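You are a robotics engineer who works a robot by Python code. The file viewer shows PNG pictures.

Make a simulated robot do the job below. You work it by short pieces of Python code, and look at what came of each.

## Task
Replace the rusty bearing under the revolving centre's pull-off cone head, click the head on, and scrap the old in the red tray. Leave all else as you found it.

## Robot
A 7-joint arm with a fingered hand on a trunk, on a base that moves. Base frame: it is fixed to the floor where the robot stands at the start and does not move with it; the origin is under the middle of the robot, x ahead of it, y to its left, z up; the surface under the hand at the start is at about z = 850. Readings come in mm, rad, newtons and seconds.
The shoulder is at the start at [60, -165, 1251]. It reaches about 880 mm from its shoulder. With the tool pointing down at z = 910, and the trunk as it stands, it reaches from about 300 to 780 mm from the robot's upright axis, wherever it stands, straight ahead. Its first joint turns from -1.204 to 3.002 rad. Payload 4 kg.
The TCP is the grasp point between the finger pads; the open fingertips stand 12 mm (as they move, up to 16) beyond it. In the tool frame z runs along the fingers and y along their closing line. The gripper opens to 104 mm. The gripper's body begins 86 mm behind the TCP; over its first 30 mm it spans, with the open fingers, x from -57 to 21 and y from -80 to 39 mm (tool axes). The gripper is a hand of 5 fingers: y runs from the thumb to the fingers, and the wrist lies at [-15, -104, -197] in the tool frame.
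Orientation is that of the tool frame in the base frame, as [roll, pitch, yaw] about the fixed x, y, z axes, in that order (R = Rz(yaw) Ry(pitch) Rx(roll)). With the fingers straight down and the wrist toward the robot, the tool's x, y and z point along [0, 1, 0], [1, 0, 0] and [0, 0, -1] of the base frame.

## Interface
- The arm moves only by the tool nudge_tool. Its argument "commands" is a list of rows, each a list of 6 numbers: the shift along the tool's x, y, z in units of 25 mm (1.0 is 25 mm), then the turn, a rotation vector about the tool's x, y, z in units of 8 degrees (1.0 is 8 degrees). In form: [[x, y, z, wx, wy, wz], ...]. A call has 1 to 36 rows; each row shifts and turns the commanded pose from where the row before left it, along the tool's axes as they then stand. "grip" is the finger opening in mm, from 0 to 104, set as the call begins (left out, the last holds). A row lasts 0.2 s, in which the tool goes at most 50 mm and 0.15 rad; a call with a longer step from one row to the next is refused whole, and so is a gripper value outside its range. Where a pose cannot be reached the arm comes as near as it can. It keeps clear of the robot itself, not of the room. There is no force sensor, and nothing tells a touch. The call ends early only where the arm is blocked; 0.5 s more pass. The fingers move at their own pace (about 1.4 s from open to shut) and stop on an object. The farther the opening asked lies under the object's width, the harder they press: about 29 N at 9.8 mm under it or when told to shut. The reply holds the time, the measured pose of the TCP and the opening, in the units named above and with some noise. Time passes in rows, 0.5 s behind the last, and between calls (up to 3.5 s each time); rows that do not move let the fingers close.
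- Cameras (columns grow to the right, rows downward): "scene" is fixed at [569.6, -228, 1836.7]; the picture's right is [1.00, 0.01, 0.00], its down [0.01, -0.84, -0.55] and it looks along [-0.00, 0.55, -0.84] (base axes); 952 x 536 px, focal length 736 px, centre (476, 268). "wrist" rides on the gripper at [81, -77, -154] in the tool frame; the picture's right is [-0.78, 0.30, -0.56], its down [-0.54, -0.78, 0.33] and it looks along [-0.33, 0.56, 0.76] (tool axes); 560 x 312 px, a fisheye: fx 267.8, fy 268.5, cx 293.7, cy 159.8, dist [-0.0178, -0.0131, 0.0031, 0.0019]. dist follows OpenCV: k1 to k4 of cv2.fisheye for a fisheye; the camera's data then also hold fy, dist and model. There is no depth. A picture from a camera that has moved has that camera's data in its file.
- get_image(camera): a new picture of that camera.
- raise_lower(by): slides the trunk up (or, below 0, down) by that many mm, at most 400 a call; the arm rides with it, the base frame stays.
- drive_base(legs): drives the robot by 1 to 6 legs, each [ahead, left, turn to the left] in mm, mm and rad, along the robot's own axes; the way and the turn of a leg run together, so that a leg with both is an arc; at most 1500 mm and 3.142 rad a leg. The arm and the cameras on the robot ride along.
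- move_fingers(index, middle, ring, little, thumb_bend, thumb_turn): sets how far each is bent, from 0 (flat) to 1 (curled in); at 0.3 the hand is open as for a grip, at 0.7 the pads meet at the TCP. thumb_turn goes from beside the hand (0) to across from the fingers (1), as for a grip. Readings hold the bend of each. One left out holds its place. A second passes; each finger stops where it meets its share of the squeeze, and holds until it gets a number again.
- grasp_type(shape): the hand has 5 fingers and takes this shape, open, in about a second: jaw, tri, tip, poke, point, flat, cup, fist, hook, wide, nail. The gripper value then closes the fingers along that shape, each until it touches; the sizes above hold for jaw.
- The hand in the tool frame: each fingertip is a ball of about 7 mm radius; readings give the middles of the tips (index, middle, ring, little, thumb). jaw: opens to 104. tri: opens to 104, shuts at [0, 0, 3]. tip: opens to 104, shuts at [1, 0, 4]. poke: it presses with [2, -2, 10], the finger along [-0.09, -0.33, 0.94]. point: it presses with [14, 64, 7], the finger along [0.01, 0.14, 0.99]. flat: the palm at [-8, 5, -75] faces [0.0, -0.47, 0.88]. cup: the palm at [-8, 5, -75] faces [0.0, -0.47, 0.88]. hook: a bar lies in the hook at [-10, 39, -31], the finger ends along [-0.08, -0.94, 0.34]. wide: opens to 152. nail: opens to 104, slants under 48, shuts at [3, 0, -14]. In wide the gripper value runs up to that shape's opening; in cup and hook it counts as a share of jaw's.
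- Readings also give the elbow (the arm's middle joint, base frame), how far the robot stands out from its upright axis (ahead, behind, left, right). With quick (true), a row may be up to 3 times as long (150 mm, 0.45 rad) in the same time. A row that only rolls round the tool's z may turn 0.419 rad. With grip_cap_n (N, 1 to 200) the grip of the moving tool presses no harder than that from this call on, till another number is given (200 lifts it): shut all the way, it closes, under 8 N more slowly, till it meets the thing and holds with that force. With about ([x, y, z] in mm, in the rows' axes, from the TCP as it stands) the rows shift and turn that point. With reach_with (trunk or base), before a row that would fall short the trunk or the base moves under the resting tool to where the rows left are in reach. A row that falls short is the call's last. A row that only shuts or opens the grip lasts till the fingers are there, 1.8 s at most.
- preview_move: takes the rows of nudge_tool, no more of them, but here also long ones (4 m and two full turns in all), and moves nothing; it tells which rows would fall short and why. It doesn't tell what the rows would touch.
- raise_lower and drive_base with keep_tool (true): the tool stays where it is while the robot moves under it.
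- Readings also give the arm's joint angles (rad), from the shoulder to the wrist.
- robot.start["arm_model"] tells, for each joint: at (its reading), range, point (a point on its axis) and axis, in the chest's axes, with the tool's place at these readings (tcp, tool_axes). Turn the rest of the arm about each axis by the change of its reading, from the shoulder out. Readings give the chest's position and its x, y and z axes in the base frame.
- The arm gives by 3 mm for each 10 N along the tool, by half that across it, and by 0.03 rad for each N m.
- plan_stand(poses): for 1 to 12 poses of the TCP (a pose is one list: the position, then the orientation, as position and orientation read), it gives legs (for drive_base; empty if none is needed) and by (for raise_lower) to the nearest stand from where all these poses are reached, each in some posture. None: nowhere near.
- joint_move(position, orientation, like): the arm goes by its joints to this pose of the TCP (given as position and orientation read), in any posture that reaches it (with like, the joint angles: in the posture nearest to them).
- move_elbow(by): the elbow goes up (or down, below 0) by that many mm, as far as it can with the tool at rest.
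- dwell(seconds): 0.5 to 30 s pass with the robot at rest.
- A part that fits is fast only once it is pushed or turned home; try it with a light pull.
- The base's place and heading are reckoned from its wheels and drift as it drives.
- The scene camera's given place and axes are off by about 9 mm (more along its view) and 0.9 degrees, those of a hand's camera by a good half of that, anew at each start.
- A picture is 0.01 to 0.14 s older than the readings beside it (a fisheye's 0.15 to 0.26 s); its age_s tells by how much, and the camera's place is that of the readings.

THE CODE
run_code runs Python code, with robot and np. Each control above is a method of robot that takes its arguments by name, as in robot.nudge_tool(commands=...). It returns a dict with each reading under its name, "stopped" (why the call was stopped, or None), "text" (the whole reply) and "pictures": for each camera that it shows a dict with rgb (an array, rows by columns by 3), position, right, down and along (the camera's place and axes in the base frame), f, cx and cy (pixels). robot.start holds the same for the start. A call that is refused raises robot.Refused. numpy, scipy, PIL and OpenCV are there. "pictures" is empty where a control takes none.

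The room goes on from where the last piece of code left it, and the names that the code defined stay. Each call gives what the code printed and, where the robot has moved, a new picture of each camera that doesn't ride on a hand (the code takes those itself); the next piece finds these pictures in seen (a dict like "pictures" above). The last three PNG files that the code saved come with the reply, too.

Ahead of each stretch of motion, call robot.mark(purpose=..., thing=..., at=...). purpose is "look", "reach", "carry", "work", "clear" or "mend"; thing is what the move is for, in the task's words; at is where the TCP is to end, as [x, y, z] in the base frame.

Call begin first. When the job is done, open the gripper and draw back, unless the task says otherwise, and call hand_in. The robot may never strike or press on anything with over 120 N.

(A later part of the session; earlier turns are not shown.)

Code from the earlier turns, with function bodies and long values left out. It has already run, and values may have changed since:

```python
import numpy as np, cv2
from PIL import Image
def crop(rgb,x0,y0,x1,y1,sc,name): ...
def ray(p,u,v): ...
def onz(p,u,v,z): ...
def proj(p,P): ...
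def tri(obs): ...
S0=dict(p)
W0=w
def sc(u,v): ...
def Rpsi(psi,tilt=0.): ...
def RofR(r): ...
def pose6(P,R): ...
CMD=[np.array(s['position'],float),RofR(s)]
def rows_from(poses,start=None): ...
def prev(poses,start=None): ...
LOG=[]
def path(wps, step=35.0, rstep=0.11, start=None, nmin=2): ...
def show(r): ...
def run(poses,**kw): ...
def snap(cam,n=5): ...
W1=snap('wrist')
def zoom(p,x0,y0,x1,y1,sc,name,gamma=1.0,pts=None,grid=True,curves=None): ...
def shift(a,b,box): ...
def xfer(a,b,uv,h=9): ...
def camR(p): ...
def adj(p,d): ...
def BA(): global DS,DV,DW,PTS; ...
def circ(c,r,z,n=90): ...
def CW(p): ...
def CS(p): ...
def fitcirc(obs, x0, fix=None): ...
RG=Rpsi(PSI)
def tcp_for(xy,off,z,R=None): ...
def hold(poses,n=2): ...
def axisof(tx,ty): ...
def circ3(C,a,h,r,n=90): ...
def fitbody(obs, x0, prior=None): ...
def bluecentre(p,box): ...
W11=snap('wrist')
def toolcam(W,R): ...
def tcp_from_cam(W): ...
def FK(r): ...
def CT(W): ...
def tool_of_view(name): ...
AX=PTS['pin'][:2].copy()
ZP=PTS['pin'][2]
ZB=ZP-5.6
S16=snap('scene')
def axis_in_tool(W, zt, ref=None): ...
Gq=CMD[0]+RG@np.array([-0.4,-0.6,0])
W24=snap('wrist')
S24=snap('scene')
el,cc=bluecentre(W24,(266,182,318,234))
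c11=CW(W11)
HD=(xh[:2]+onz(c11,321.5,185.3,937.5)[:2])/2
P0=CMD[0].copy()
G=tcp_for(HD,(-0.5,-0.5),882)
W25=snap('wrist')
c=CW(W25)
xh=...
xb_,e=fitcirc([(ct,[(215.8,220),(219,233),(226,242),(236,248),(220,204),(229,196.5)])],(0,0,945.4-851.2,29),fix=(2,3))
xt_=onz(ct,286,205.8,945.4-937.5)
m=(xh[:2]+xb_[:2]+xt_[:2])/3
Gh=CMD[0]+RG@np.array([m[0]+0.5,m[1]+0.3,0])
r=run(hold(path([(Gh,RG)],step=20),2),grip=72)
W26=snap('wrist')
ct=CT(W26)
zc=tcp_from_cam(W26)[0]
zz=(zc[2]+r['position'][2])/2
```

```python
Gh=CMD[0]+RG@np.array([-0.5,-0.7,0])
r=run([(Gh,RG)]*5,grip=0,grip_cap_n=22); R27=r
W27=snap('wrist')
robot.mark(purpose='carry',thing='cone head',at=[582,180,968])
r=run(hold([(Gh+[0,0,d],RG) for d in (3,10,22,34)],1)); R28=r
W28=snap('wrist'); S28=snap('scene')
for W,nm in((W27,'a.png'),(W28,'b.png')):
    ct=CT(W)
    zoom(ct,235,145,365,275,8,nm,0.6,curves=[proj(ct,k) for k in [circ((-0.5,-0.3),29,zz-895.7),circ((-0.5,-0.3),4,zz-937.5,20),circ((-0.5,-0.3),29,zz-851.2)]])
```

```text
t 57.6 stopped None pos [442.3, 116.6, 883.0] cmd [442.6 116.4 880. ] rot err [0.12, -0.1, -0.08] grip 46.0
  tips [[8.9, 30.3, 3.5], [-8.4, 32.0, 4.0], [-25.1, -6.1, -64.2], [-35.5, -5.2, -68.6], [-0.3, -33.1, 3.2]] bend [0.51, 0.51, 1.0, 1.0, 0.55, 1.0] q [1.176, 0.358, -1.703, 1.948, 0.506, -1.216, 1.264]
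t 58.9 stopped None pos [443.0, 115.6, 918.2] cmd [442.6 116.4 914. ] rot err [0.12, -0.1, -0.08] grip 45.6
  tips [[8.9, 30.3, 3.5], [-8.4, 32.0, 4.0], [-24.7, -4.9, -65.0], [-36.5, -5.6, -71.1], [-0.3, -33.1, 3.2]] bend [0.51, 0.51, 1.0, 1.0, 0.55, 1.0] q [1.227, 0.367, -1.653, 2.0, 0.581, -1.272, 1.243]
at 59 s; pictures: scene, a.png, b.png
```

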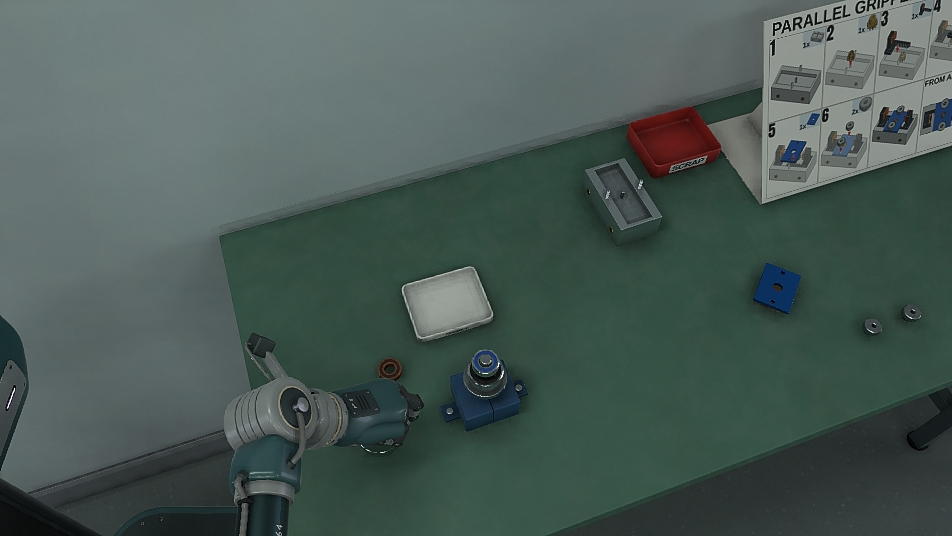

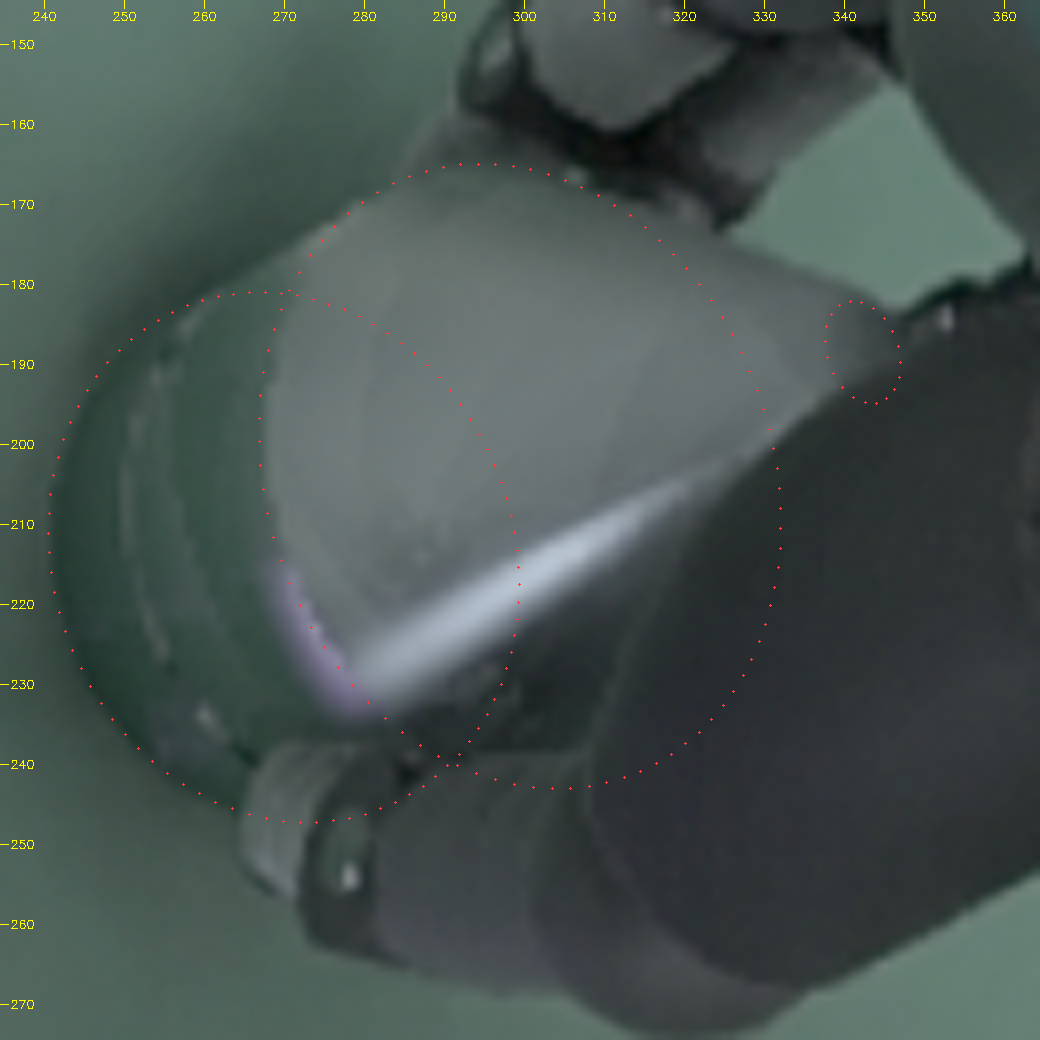

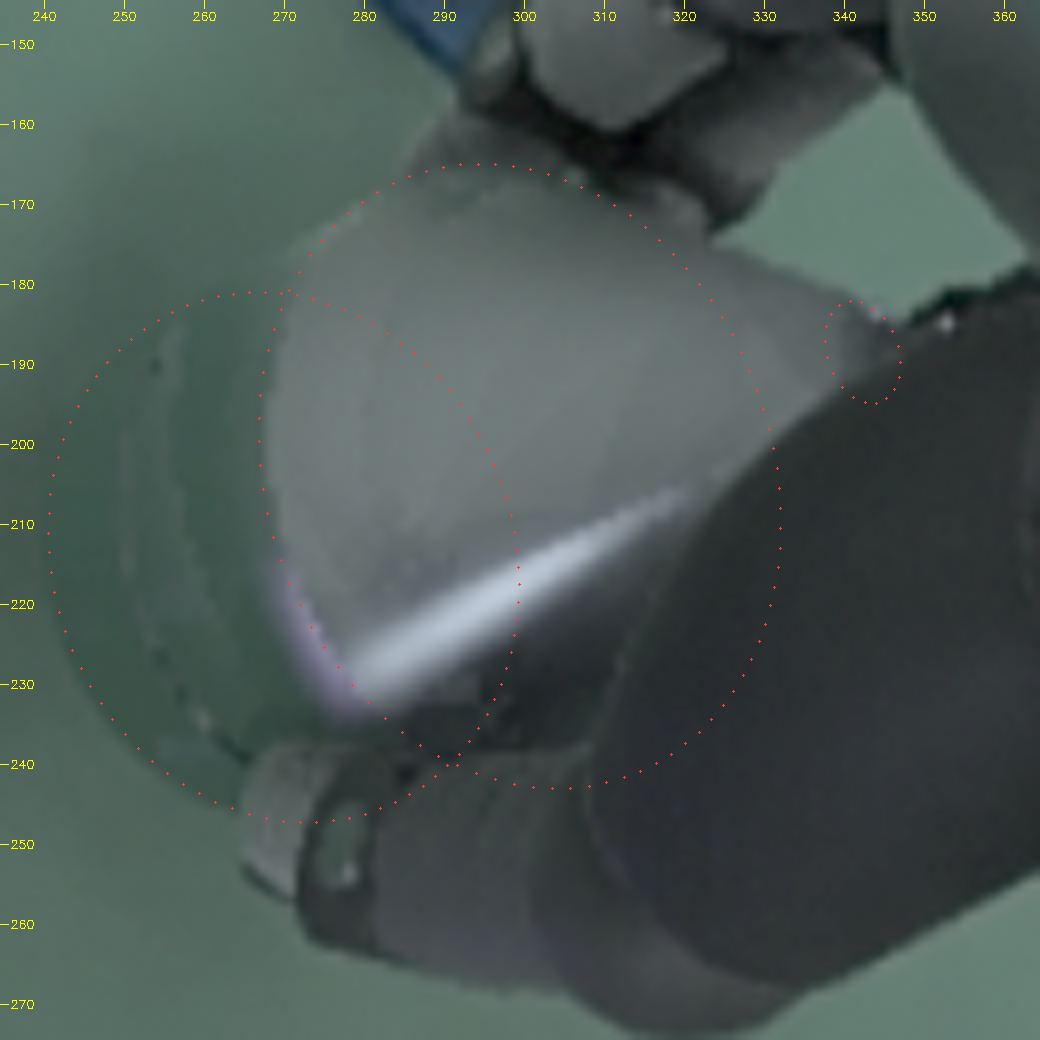

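```python
Gs=np.array([583.4,181.2,998.])
r=run(hold(path([([455,122,985],RG),([520,152,1038],RG),([577,178,1042],RG),(Gs+[0,0,28],RG)],step=30)+[(Gs+[0,0,d],RG) for d in(21,14,8,3,0)],2)); R29=r
W29=snap('wrist'); S29=snap('scene'); ct=CT(W29); zc=tcp_from_cam(W29)[0]; print(zc)
z29=(zc[2]+r['position'][2])/2
print(axis_in_tool(W29,z29))
zoom(ct,195,160,315,280,9,'a.png',0.6,curves=[proj(ct,k) for k in [circ((-0.5,-0.3),29,-12.7),circ((-0.5,-0.3),29,31.8),circ((-0.5,-0.3),29,z29-936.3)]])
zoom(S29,440,325,535,425,10,'b.png',0.6)
```

```text
t 62.6 stopped None pos [583.4, 181.5, 998.4] cmd [583.4 181.2 998. ] rot err [0.12, -0.1, -0.08] grip 45.2
  tips [[8.9, 30.3, 3.5], [-8.4, 32.0, 4.0], [-24.8, -4.4, -65.8], [-36.5, -5.6, -71.1], [-0.3, -33.1, 3.2]] bend [0.51, 0.51, 1.0, 1.0, 0.55, 1.0] q [1.4, 0.126, -1.497, 1.449, 0.904, -1.157, 0.89]
[584.3 182.7 998.7]
[[ 0.7 -7.4]
 [ 3.6 -3.2]
 [-0.3 -8.5]
 [-0.9 -2.9]
 [-0.1 -2.9]
 [-0.2 -2.9]]
at 63 s; pictures: scene, a.png, b.png
```

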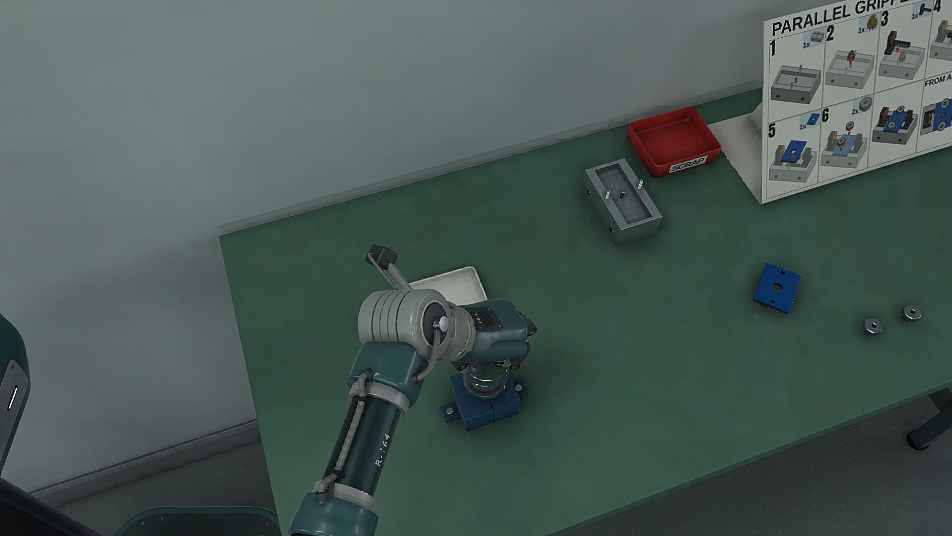

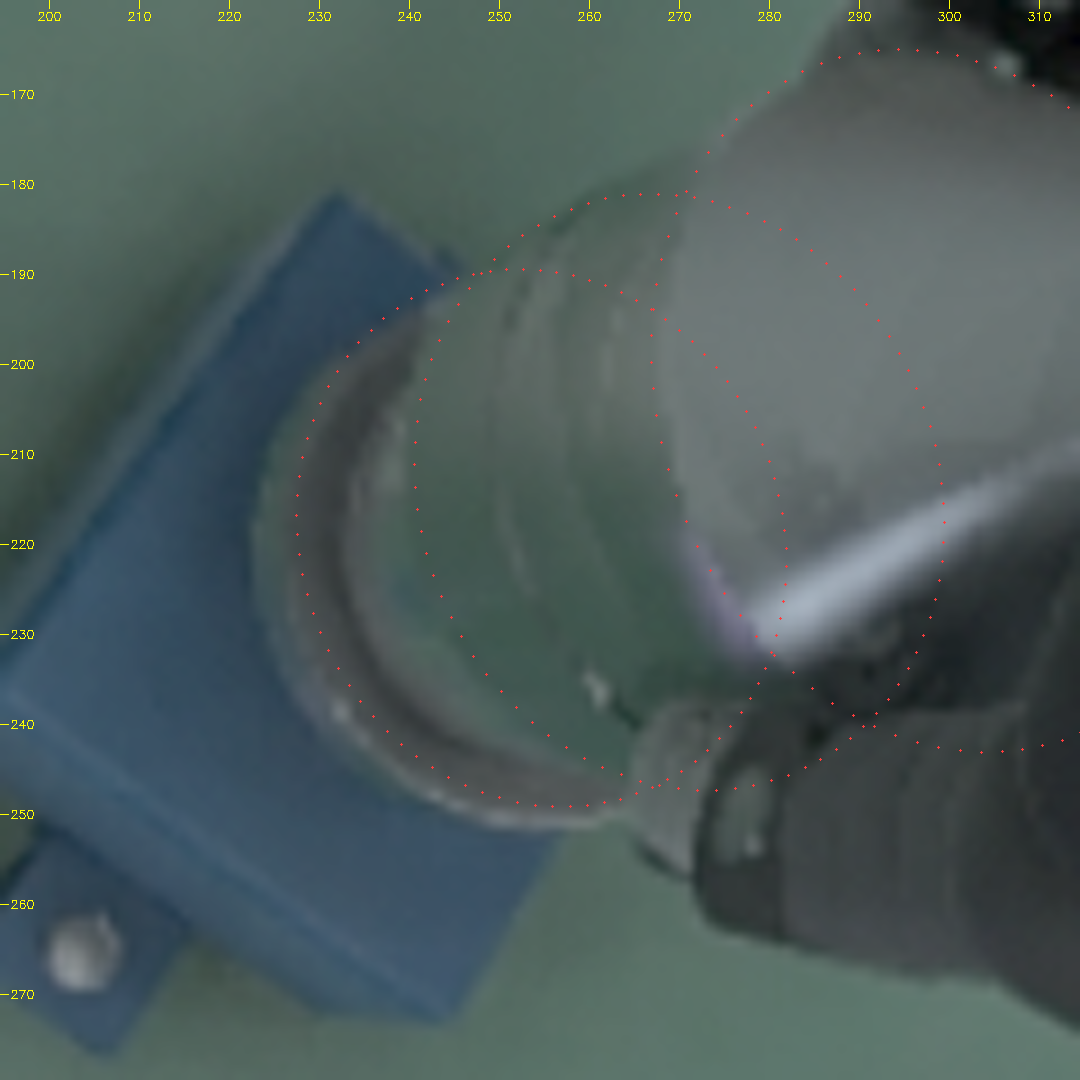

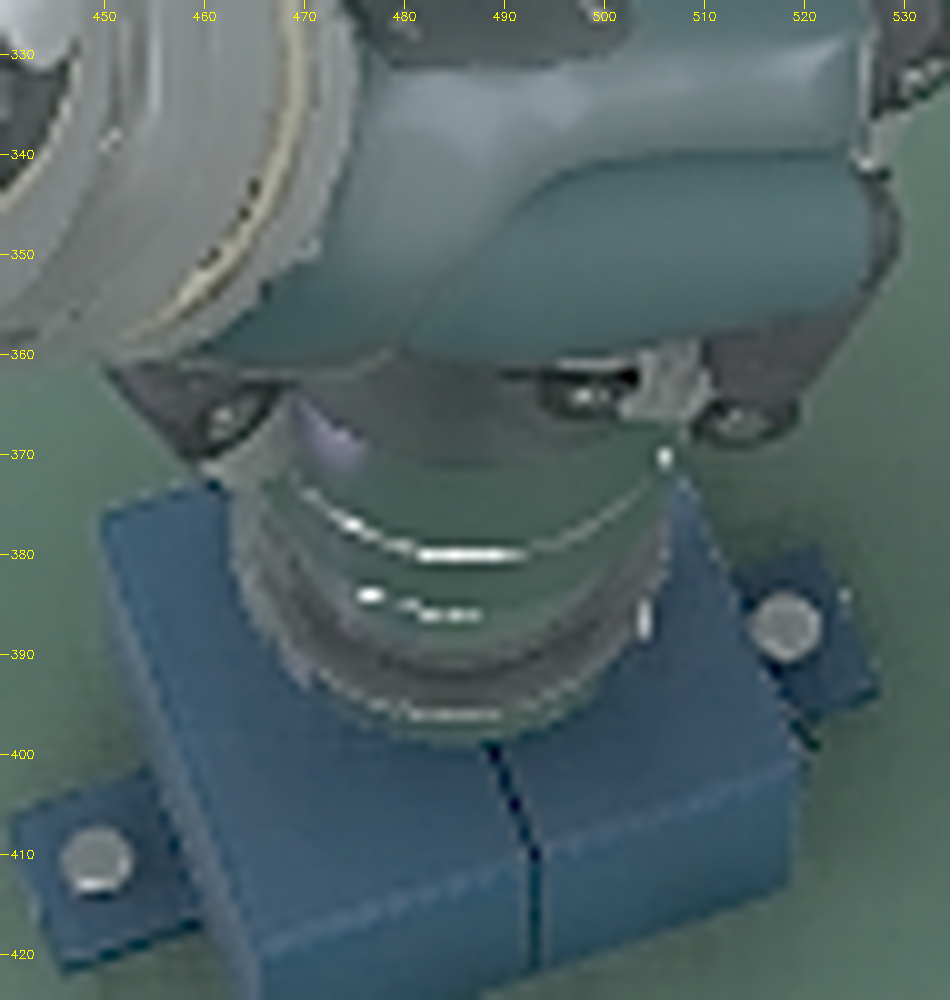

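```python
Gs=CMD[0]+RG@np.array([0.0,-2.3,0])
robot.mark(purpose='work',thing='cone head',at=[Gs[0],Gs[1],968])
r=run(hold([(np.r_[Gs[:2],z],RG) for z in(997,994.5,991.5,988.5,985.5,982.5,979,975.5)],2)); R30=r
W30=snap('wrist'); S30=snap('scene'); ct=CT(W30); zc=tcp_from_cam(W30)[0]; print(zc)
z30=(zc[2]+r['position'][2])/2
print(axis_in_tool(W30,z30)[3:])
zoom(ct,215,155,355,280,8,'a.png',0.6,curves=[proj(ct,k) for k in [circ((-0.5,-0.3),29,-12.7),circ((-0.5,-0.3),29,31.8),circ((-0.5,-0.3),29,z30-936.3)]])
zoom(S30,440,325,535,425,10,'b.png',0.6)
```

```text
t 64.7 stopped None pos [580.7, 179.0, 977.4] cmd [581.4 180.  975.5] rot err [0.15, -0.15, -0.08] grip 45.4
  tips [[8.5, 32.1, 3.7], [-8.4, 32.0, 4.0], [-24.8, -4.4, -65.8], [-36.5, -5.6, -71.1], [-0.3, -33.1, 3.2]] bend [0.51, 0.51, 1.0, 1.0, 0.55, 1.0] q [1.363, 0.134, -1.527, 1.454, 0.864, -1.122, 0.913]
[580.1 178.9 978.3]
[[ 4.9  2.4]
 [-0.1  1. ]
 [-1.   0.5]]
at 65 s; pictures: scene, a.png, b.png
```

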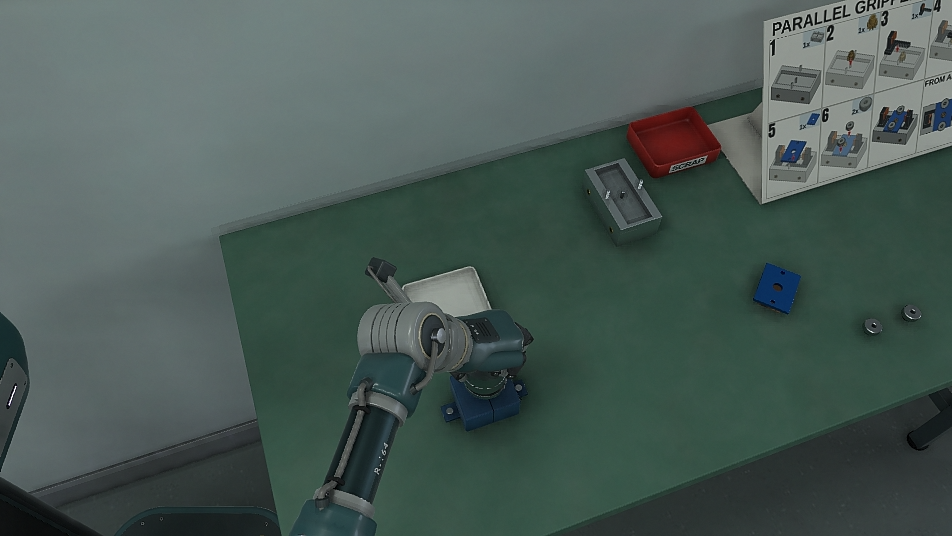

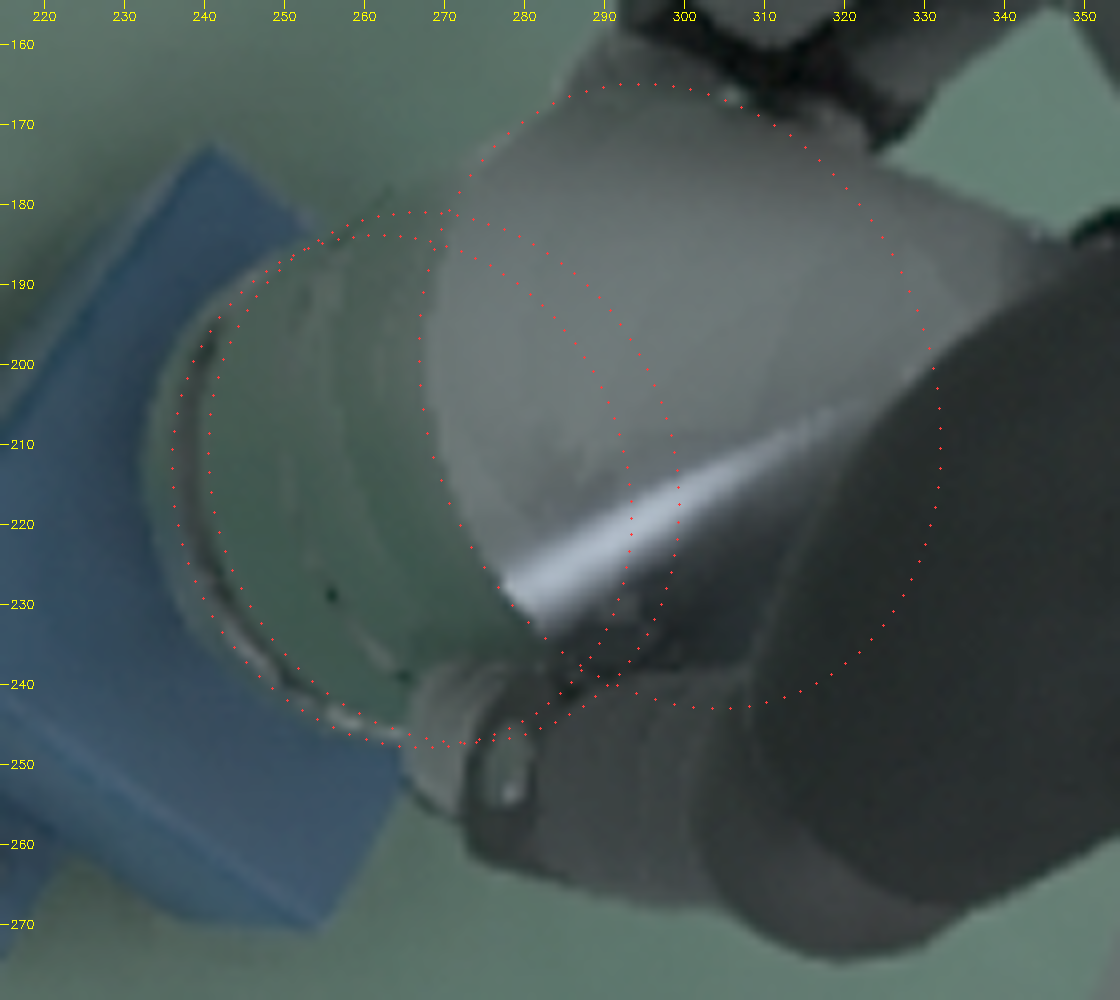

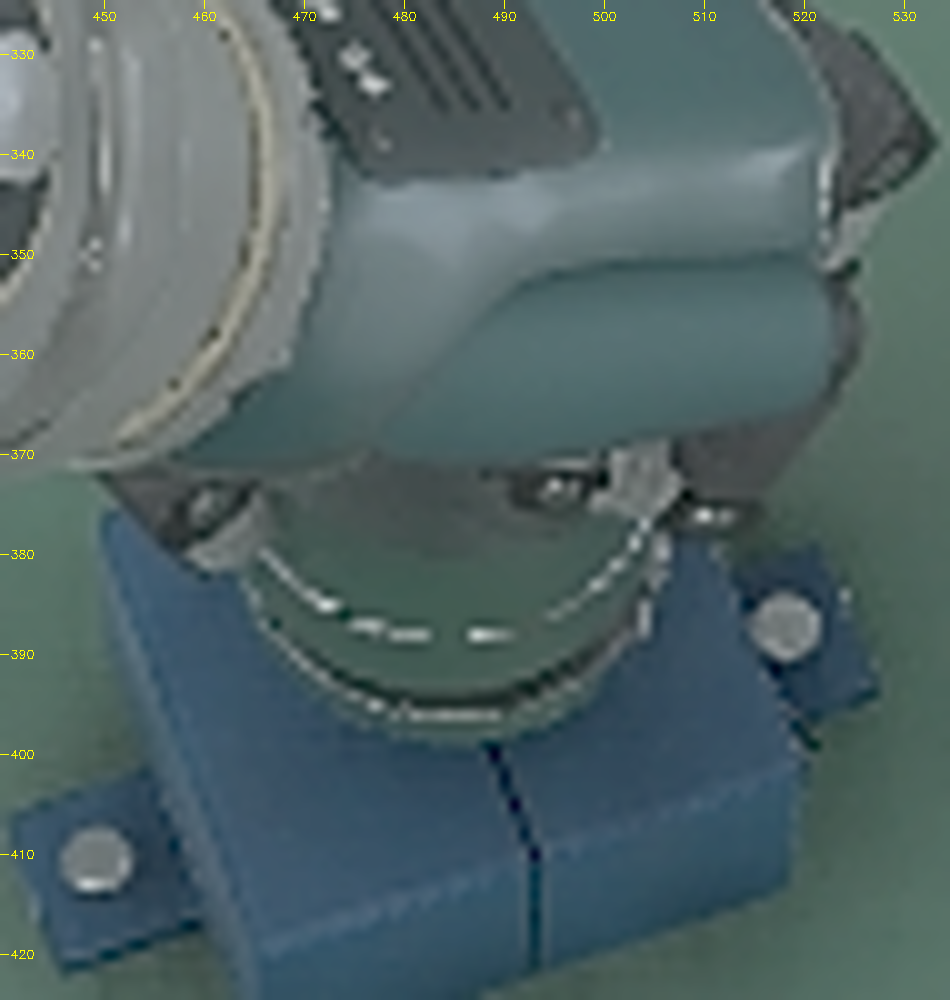

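```python
Gs=CMD[0]+RG@np.array([0.0,1.0,0])
r=run(hold([(np.r_[Gs[:2],z],RG) for z in(974,971.5,969,966.5,964,962,960)],2),grip=0,grip_cap_n=200); R31=r
W31=snap('wrist'); S31=snap('scene'); ct=CT(W31); zc=tcp_from_cam(W31)[0]; print(zc)
z31=(zc[2]+r['position'][2])/2
print(axis_in_tool(W31,z31)[4:])
zoom(ct,215,155,355,280,8,'a.png',0.6,curves=[proj(ct,k) for k in [circ((-0.5,-0.3),29,-12.7),circ((-0.5,-0.3),29,z31-936.3)]])
zoom(S31,440,325,535,425,10,'b.png',0.6)
```

```text
t 66.7 stopped None pos [583.4, 179.2, 967.4] cmd [582.3 180.5 960. ] rot err [0.23, -0.17, -0.08] grip 43.2
  tips [[7.4, 31.9, 4.5], [-10.5, 31.5, 3.8], [-24.8, -4.4, -65.8], [-36.5, -5.6, -71.1], [-0.3, -33.1, 3.2]] bend [0.51, 0.52, 1.0, 1.0, 0.55, 1.0] q [1.346, 0.124, -1.531, 1.429, 0.85, -1.107, 0.906]
[582.  181.8 969.1]
[[ 0.3 -1.6]
 [-0.9 -1.6]]
at 67 s; pictures: scene, a.png, b.png
```

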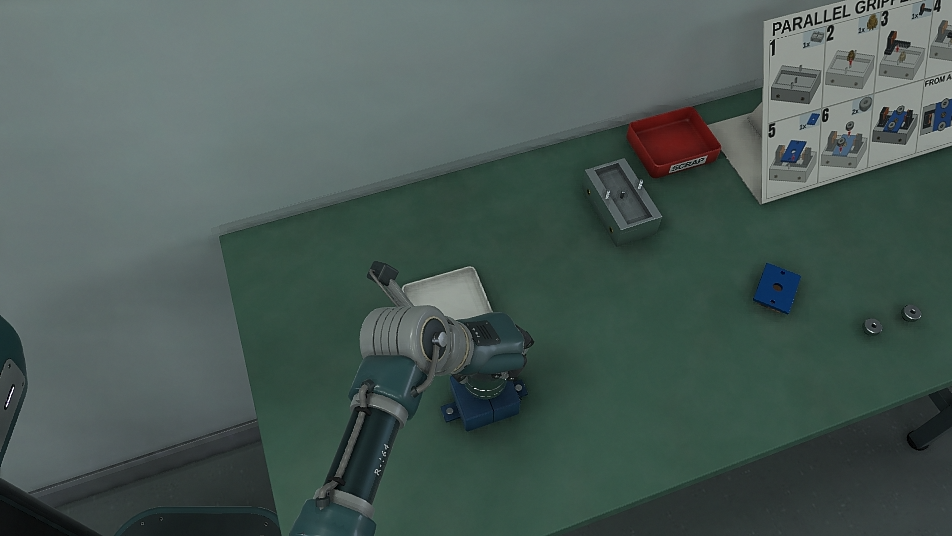

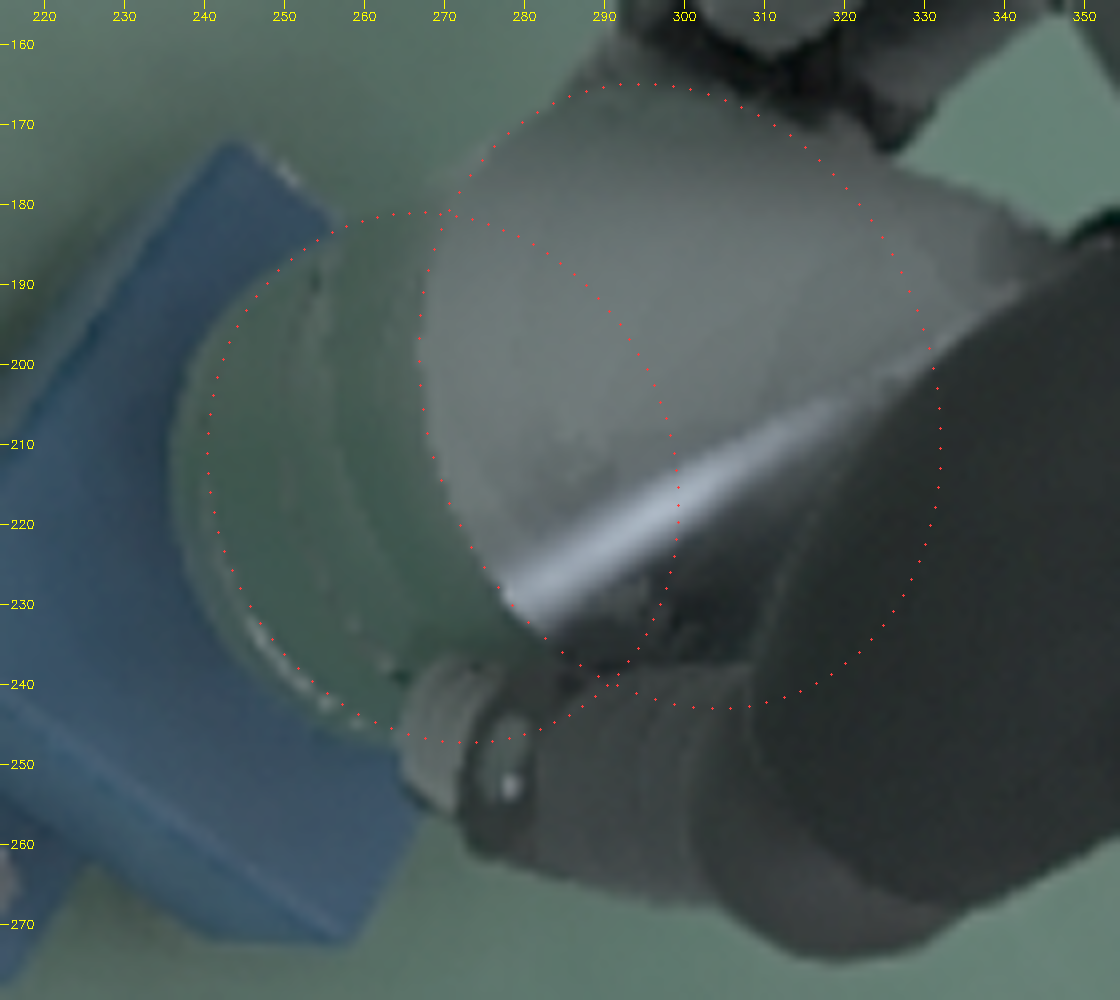

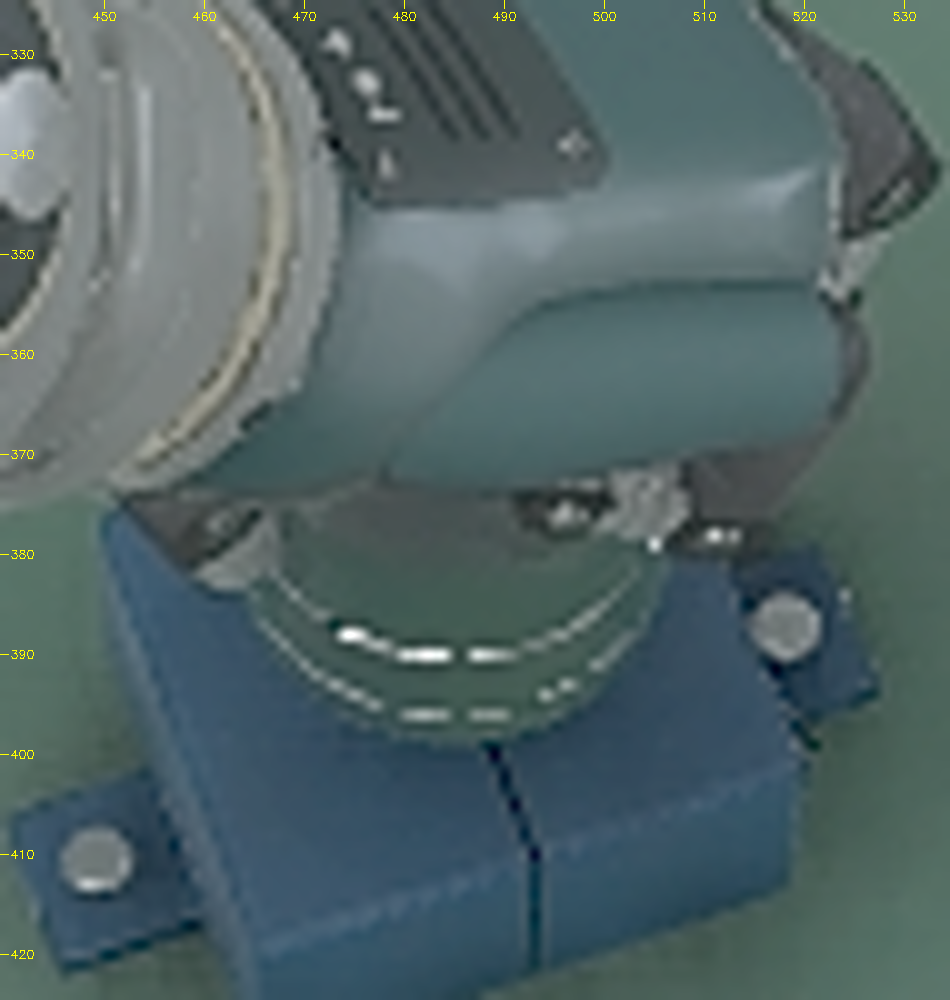

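```python
r=run(hold([(np.r_[Gs[:2],z],RG) for z in(958.5,957)],1)); R32=r
W32=snap('wrist'); S32=snap('scene'); print(tcp_from_cam(W32)[0],FK(R32),'block shift',shift(W31,W32,(222,168,256,200)),'head shift',shift(W31,W32,(262,190,300,236)))
r=run(hold([(np.r_[Gs[:2],z],RG) for z in(960,964,967,968.5,969.8)],2)); R33=r
W33=snap('wrist'); S33=snap('scene'); print(tcp_from_cam(W33)[0],FK(R33),'block shift',shift(W31,W33,(222,168,256,200)),'head shift',shift(W31,W33,(262,190,300,236)))
print('FK31',FK(R31))
zoom(W33,215,155,355,280,8,'a.png',0.6)
zoom(S33,440,325,535,425,10,'b.png',0.6)
```

```text
t 67.4 stopped None pos [583.4, 179.2, 967.0] cmd [582.3 180.5 957. ] rot err [0.37, -0.29, -0.02] grip 43.2
  tips [[7.4, 31.9, 4.5], [-10.5, 31.5, 3.8], [-24.8, -4.4, -65.8], [-36.5, -5.6, -71.1], [-0.3, -33.1, 3.2]] bend [0.52, 0.52, 1.0, 1.0, 0.55, 1.0] q [1.344, 0.124, -1.531, 1.426, 0.846, -1.103, 0.904]
[581.8 181.1 968.7] [581.2 181.4 969.1] block shift [0.20999999344348907, 0.029999999329447746] head shift [0.25, -0.14000000059604645]
t 69.0 stopped None pos [581.1, 180.1, 969.2] cmd [582.3 180.5 969.8] rot err [0.03, 0.06, -0.25] grip 42.6
  tips [[9.0, 30.9, 3.8], [-10.5, 31.5, 3.8], [-24.8, -4.4, -65.8], [-36.5, -5.6, -71.1], [-0.3, -33.1, 3.2]] bend [0.51, 0.52, 1.0, 1.0, 0.55, 1.0] q [1.347, 0.127, -1.525, 1.438, 0.852, -1.121, 0.908]
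[581.2 180.9 970. ] [580.2 181.  969.7] block shift [-0.3799999952316284, -0.1599999964237213] head shift [-0.9300000071525574, 0.3799999952316284]
FK31 [580.  180.5 968.2]
at 69 s; pictures: scene, a.png, b.png
```

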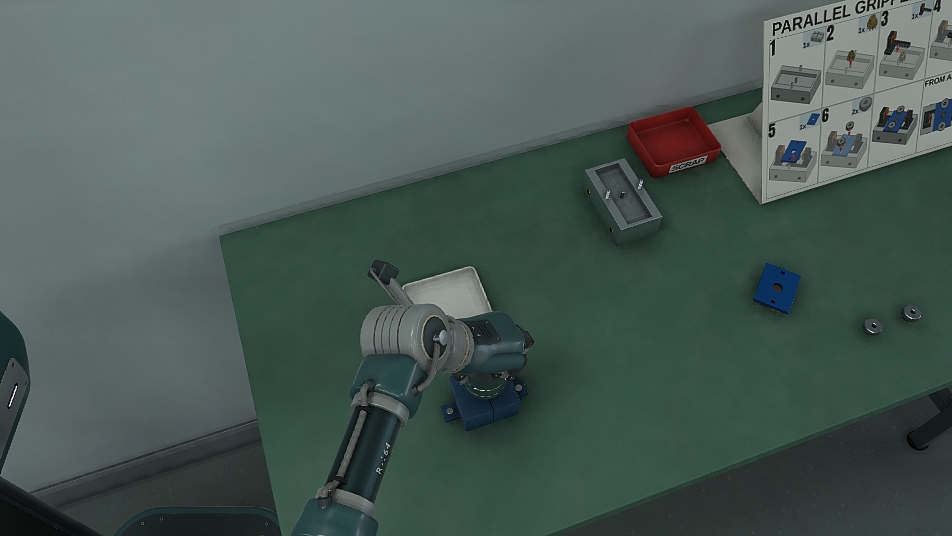

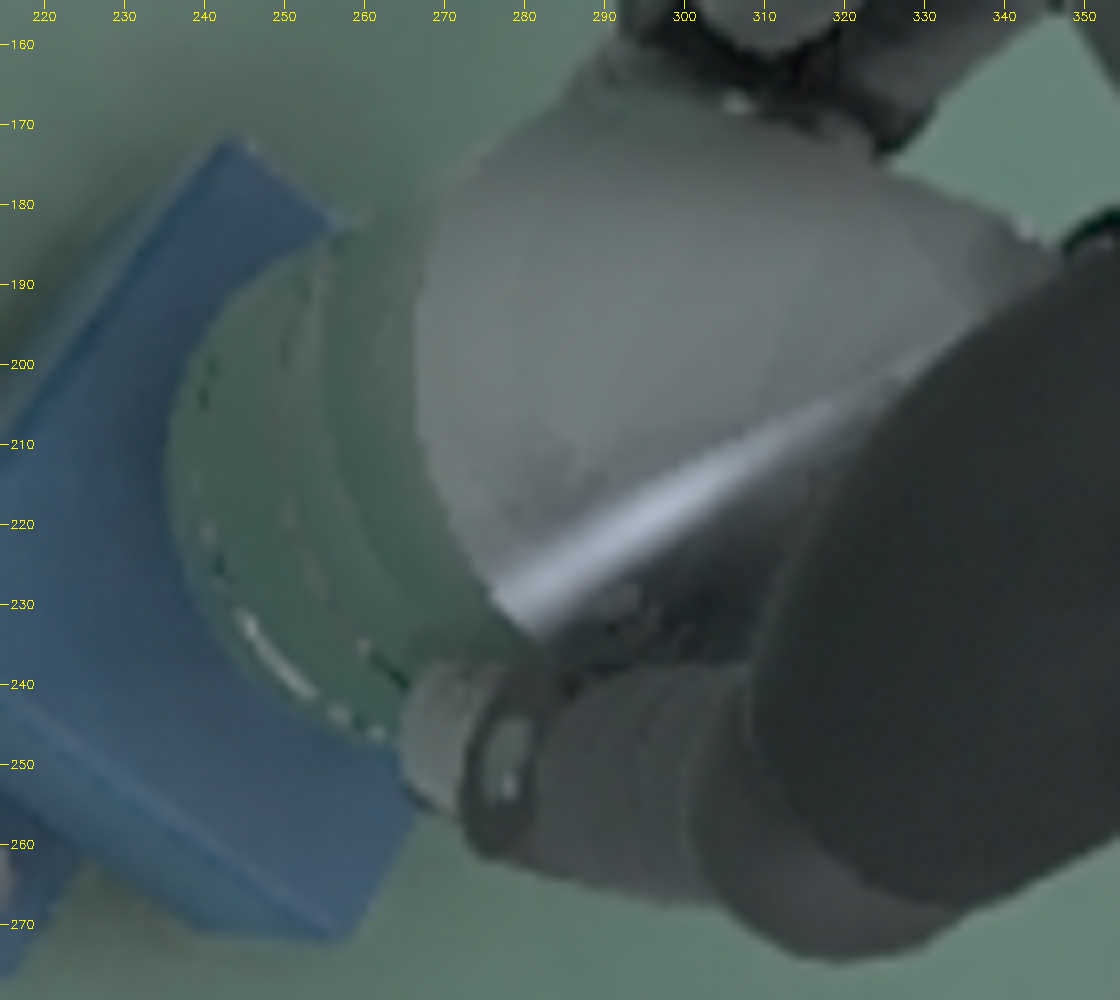

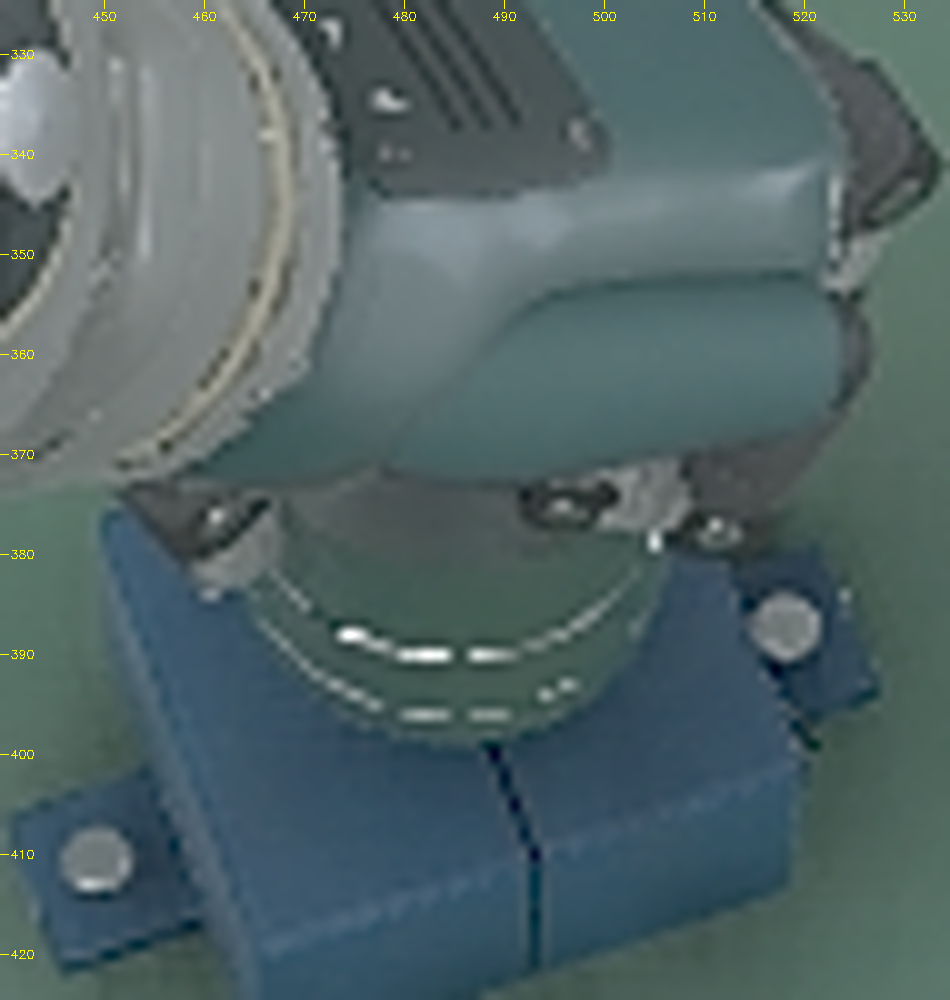

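```python
r=run(hold([(np.r_[Gs[:2],971.3],RG)],2)); R34=r
W34=snap('wrist'); S34=snap('scene'); print(tcp_from_cam(W34)[0],FK(R34),'block shift',shift(W33,W34,(222,168,256,200)),'head shift',shift(W33,W34,(262,190,300,236)))
for S in(S31,S32,S33,S34): print(np.abs(S['rgb'][384:400,470:502].astype(int)-S0['rgb'][384:400,470:502]).mean().round(2))
print('9 mm up',np.abs(S30['rgb'][384:400,470:502].astype(int)-S0['rgb'][384:400,470:502]).mean().round(2))
zoom(S34,440,325,535,425,10,'b.png',0.6)
```

```text
t 69.9 stopped None pos [581.0, 180.1, 969.7] cmd [582.3 180.5 971.3] rot err [0.03, 0.06, -0.31] grip 42.0
  tips [[9.0, 30.9, 3.8], [-10.5, 31.5, 3.8], [-24.8, -4.4, -65.8], [-36.5, -5.6, -71.1], [-0.3, -33.1, 3.2]] bend [0.51, 0.51, 1.0, 1.0, 0.55, 1.0] q [1.349, 0.127, -1.525, 1.443, 0.85, -1.124, 0.911]
[581.2 180.9 970.4] [581.1 181.8 970.5] block shift [-0.019999999552965164, -0.05000000074505806] head shift [-0.07999999821186066, -0.05999999865889549]
5.46
5.48
5.44
5.15
9 mm up 16.25
at 70 s; pictures: scene, b.png
```

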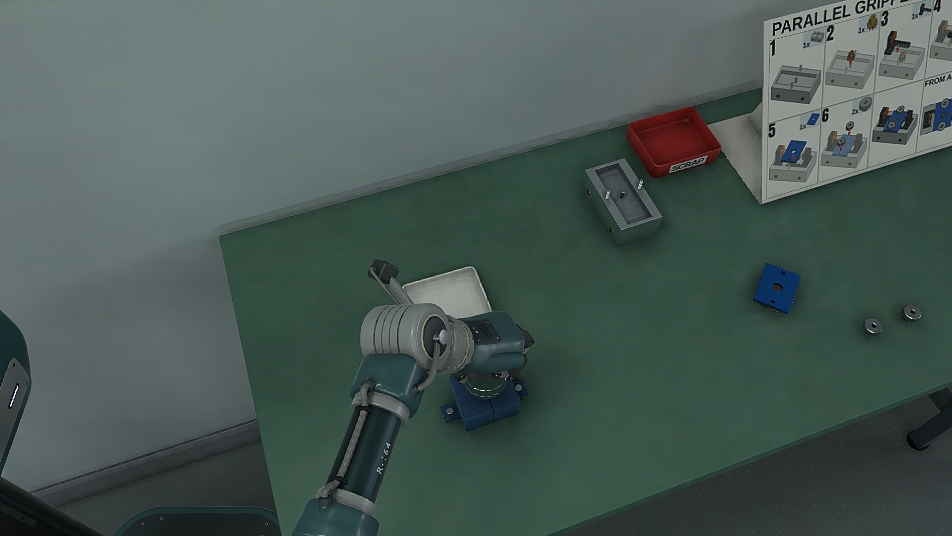

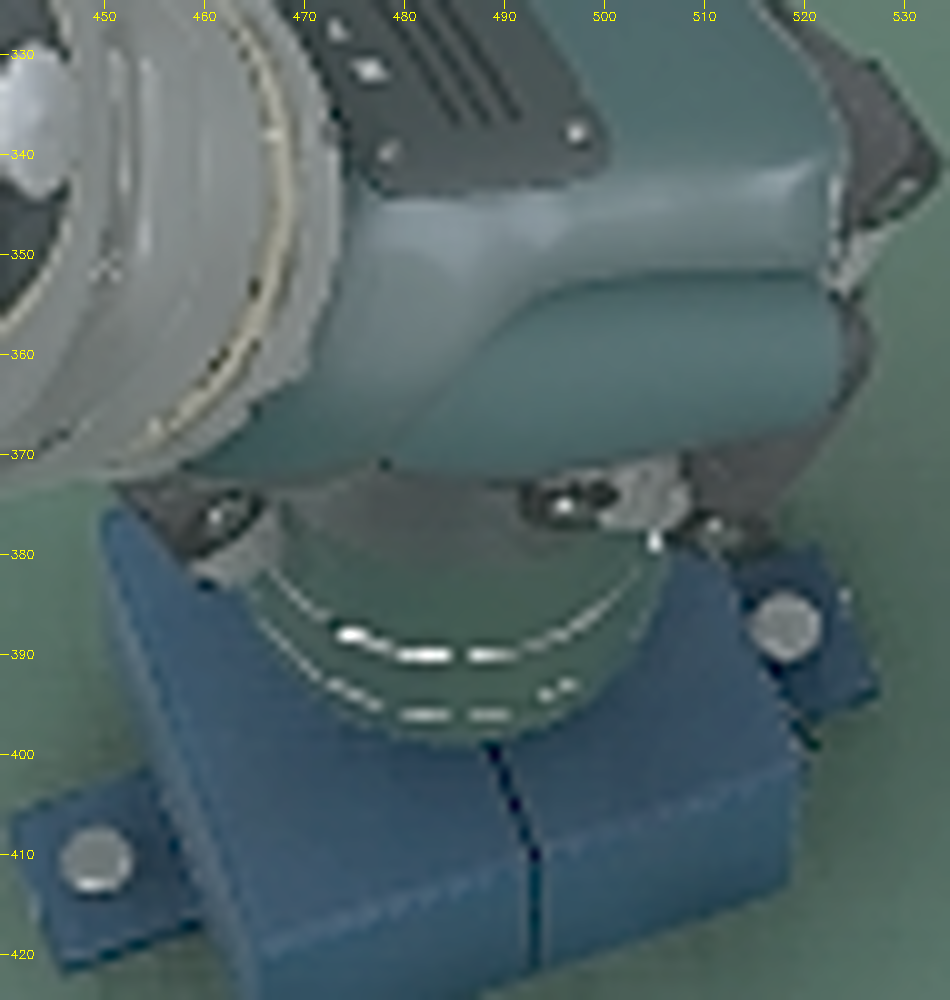

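```python
cS=CS(S0)
A_=onz(cS,219.5,236,851); B_=onz(cS,281,535,851); C_=onz(cS,550,535,851); D_=onz(cS,951,385,851); E_=onz(cS,760,89,851)
U=(D_-C_)[:2]; U/=np.linalg.norm(U); V=np.array([-U[1],U[0]]); TA=np.degrees(np.arctan2(U[1],U[0])); print('angle',TA)
uv=lambda P:np.array([P[:2]@U,P[:2]@V])
for n,P in dict(A=A_,B=B_,C=C_,D=D_,E=E_).items(): print(n,P,uv(P))
# red tray: near bottom corner gives the rim height
b=onz(cS,654.5,177.5,851); o,d=ray(cS,654.5,166.3); t=np.linalg.lstsq(d[:2,None],b[:2]-o[:2],rcond=None)[0][0]; print('rim',o+d*t,b)
zr=(o+d*t)[2]
cr=[onz(cS,u,v,zr) for u,v in[(628,123),(692,105.5),(722,147.5),(654.5,167)]]
for P in cr: print(P,uv(P))
RT=np.mean(cr,0); print('red',RT,uv(RT))
b=PTS['poster']; o,d=ray(cS,764,21); t=np.linalg.lstsq(d[:2,None],b[:2]-o[:2],rcond=None)[0][0]; print('poster top',o+d*t,uv(b))
print([l['stands out'] for l in LOG[::6]])
def ortho(p,z,name,x0=-700,x1=1900,y0=-1500,y1=700,res=3):
    xs,ys=np.meshgrid(np.arange(x0,x1,res),np.arange(y1,y0,-res)); P=np.stack([xs.ravel(),ys.ravel(),np.full(xs.size,z)],1)
    q=proj(p,P).astype(np.float32); q[((P-p['position'])@p['along'])<0]=-1
    im=cv2.remap(p['rgb'],q[:,0].reshape(xs.shape),q[:,1].reshape(xs.shape),cv2.INTER_LINEAR); im=((im/255.)**0.6*255).astype(np.uint8)
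    T=lambda x,y:(int((x-x0)/res),int((y1-y)/res))
    for x in range(-500,x1,500):
        for y in range(-1000,y1,500): cv2.circle(im,T(x,y),2,(255,255,0),-1); cv2.putText(im,f'{x},{y}',T(x,y),0,0.35,(255,255,0),1)
    u0=uv(A_)[0];v1=uv(A_)[1];v0=uv(C_)[1]
    cv2.polylines(im,[np.array([T(*(a*U+b*V)) for a,b in[(2000,v1),(u0,v1),(u0,v0),(2000,v0)]])],False,(255,0,0),1)
    if name: Image.fromarray(im).save(name)
    return im
ortho(CW(W0),0,'a.png'); ortho(CW(W1),0,'b.png'); zoom(W0,90,190,400,312,4,'c.png',0.5)
```

```text
angle 19.701842099264507
A [148.3 466.1 851. ] [296.7 388.8]
B [318.7  -6.3 851. ] [ 297.9 -113.4]
C [666.8  -5.  851. ] [ 626.  -229.5]
D [1258.2  206.8  851. ] [1254.3 -229.5]
E [1105.4  810.4  851. ] [1313.9  390.4]
rim [872.8 595.2 878.2] [878.1 593.2 851. ]
[838.5 695.4 878.2] [1023.8  372.1]
[958.9 739.1 878.2] [1152.   372.5]
[995.3 638.3 878.2] [1152.3  265.4]
[872.6 593.6 878.2] [1021.6  264.7]
red [916.3 666.6 878.2] [1087.4  318.7]
poster top [ 952.7  579.6 1191.7] [1168.3  148.6]
[[532.0, 240.0, 242.0, 240.0], [650.0, 240.0, 240.0, 264.0], [641.0, 240.0, 240.0, 245.0], [590.0, 240.0, 382.0, 240.0], [645.0, 240.0, 240.0, 249.0], [647.0, 240.0, 240.0, 251.0]]
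at 70 s; pictures: a.png, b.png, c.png
```

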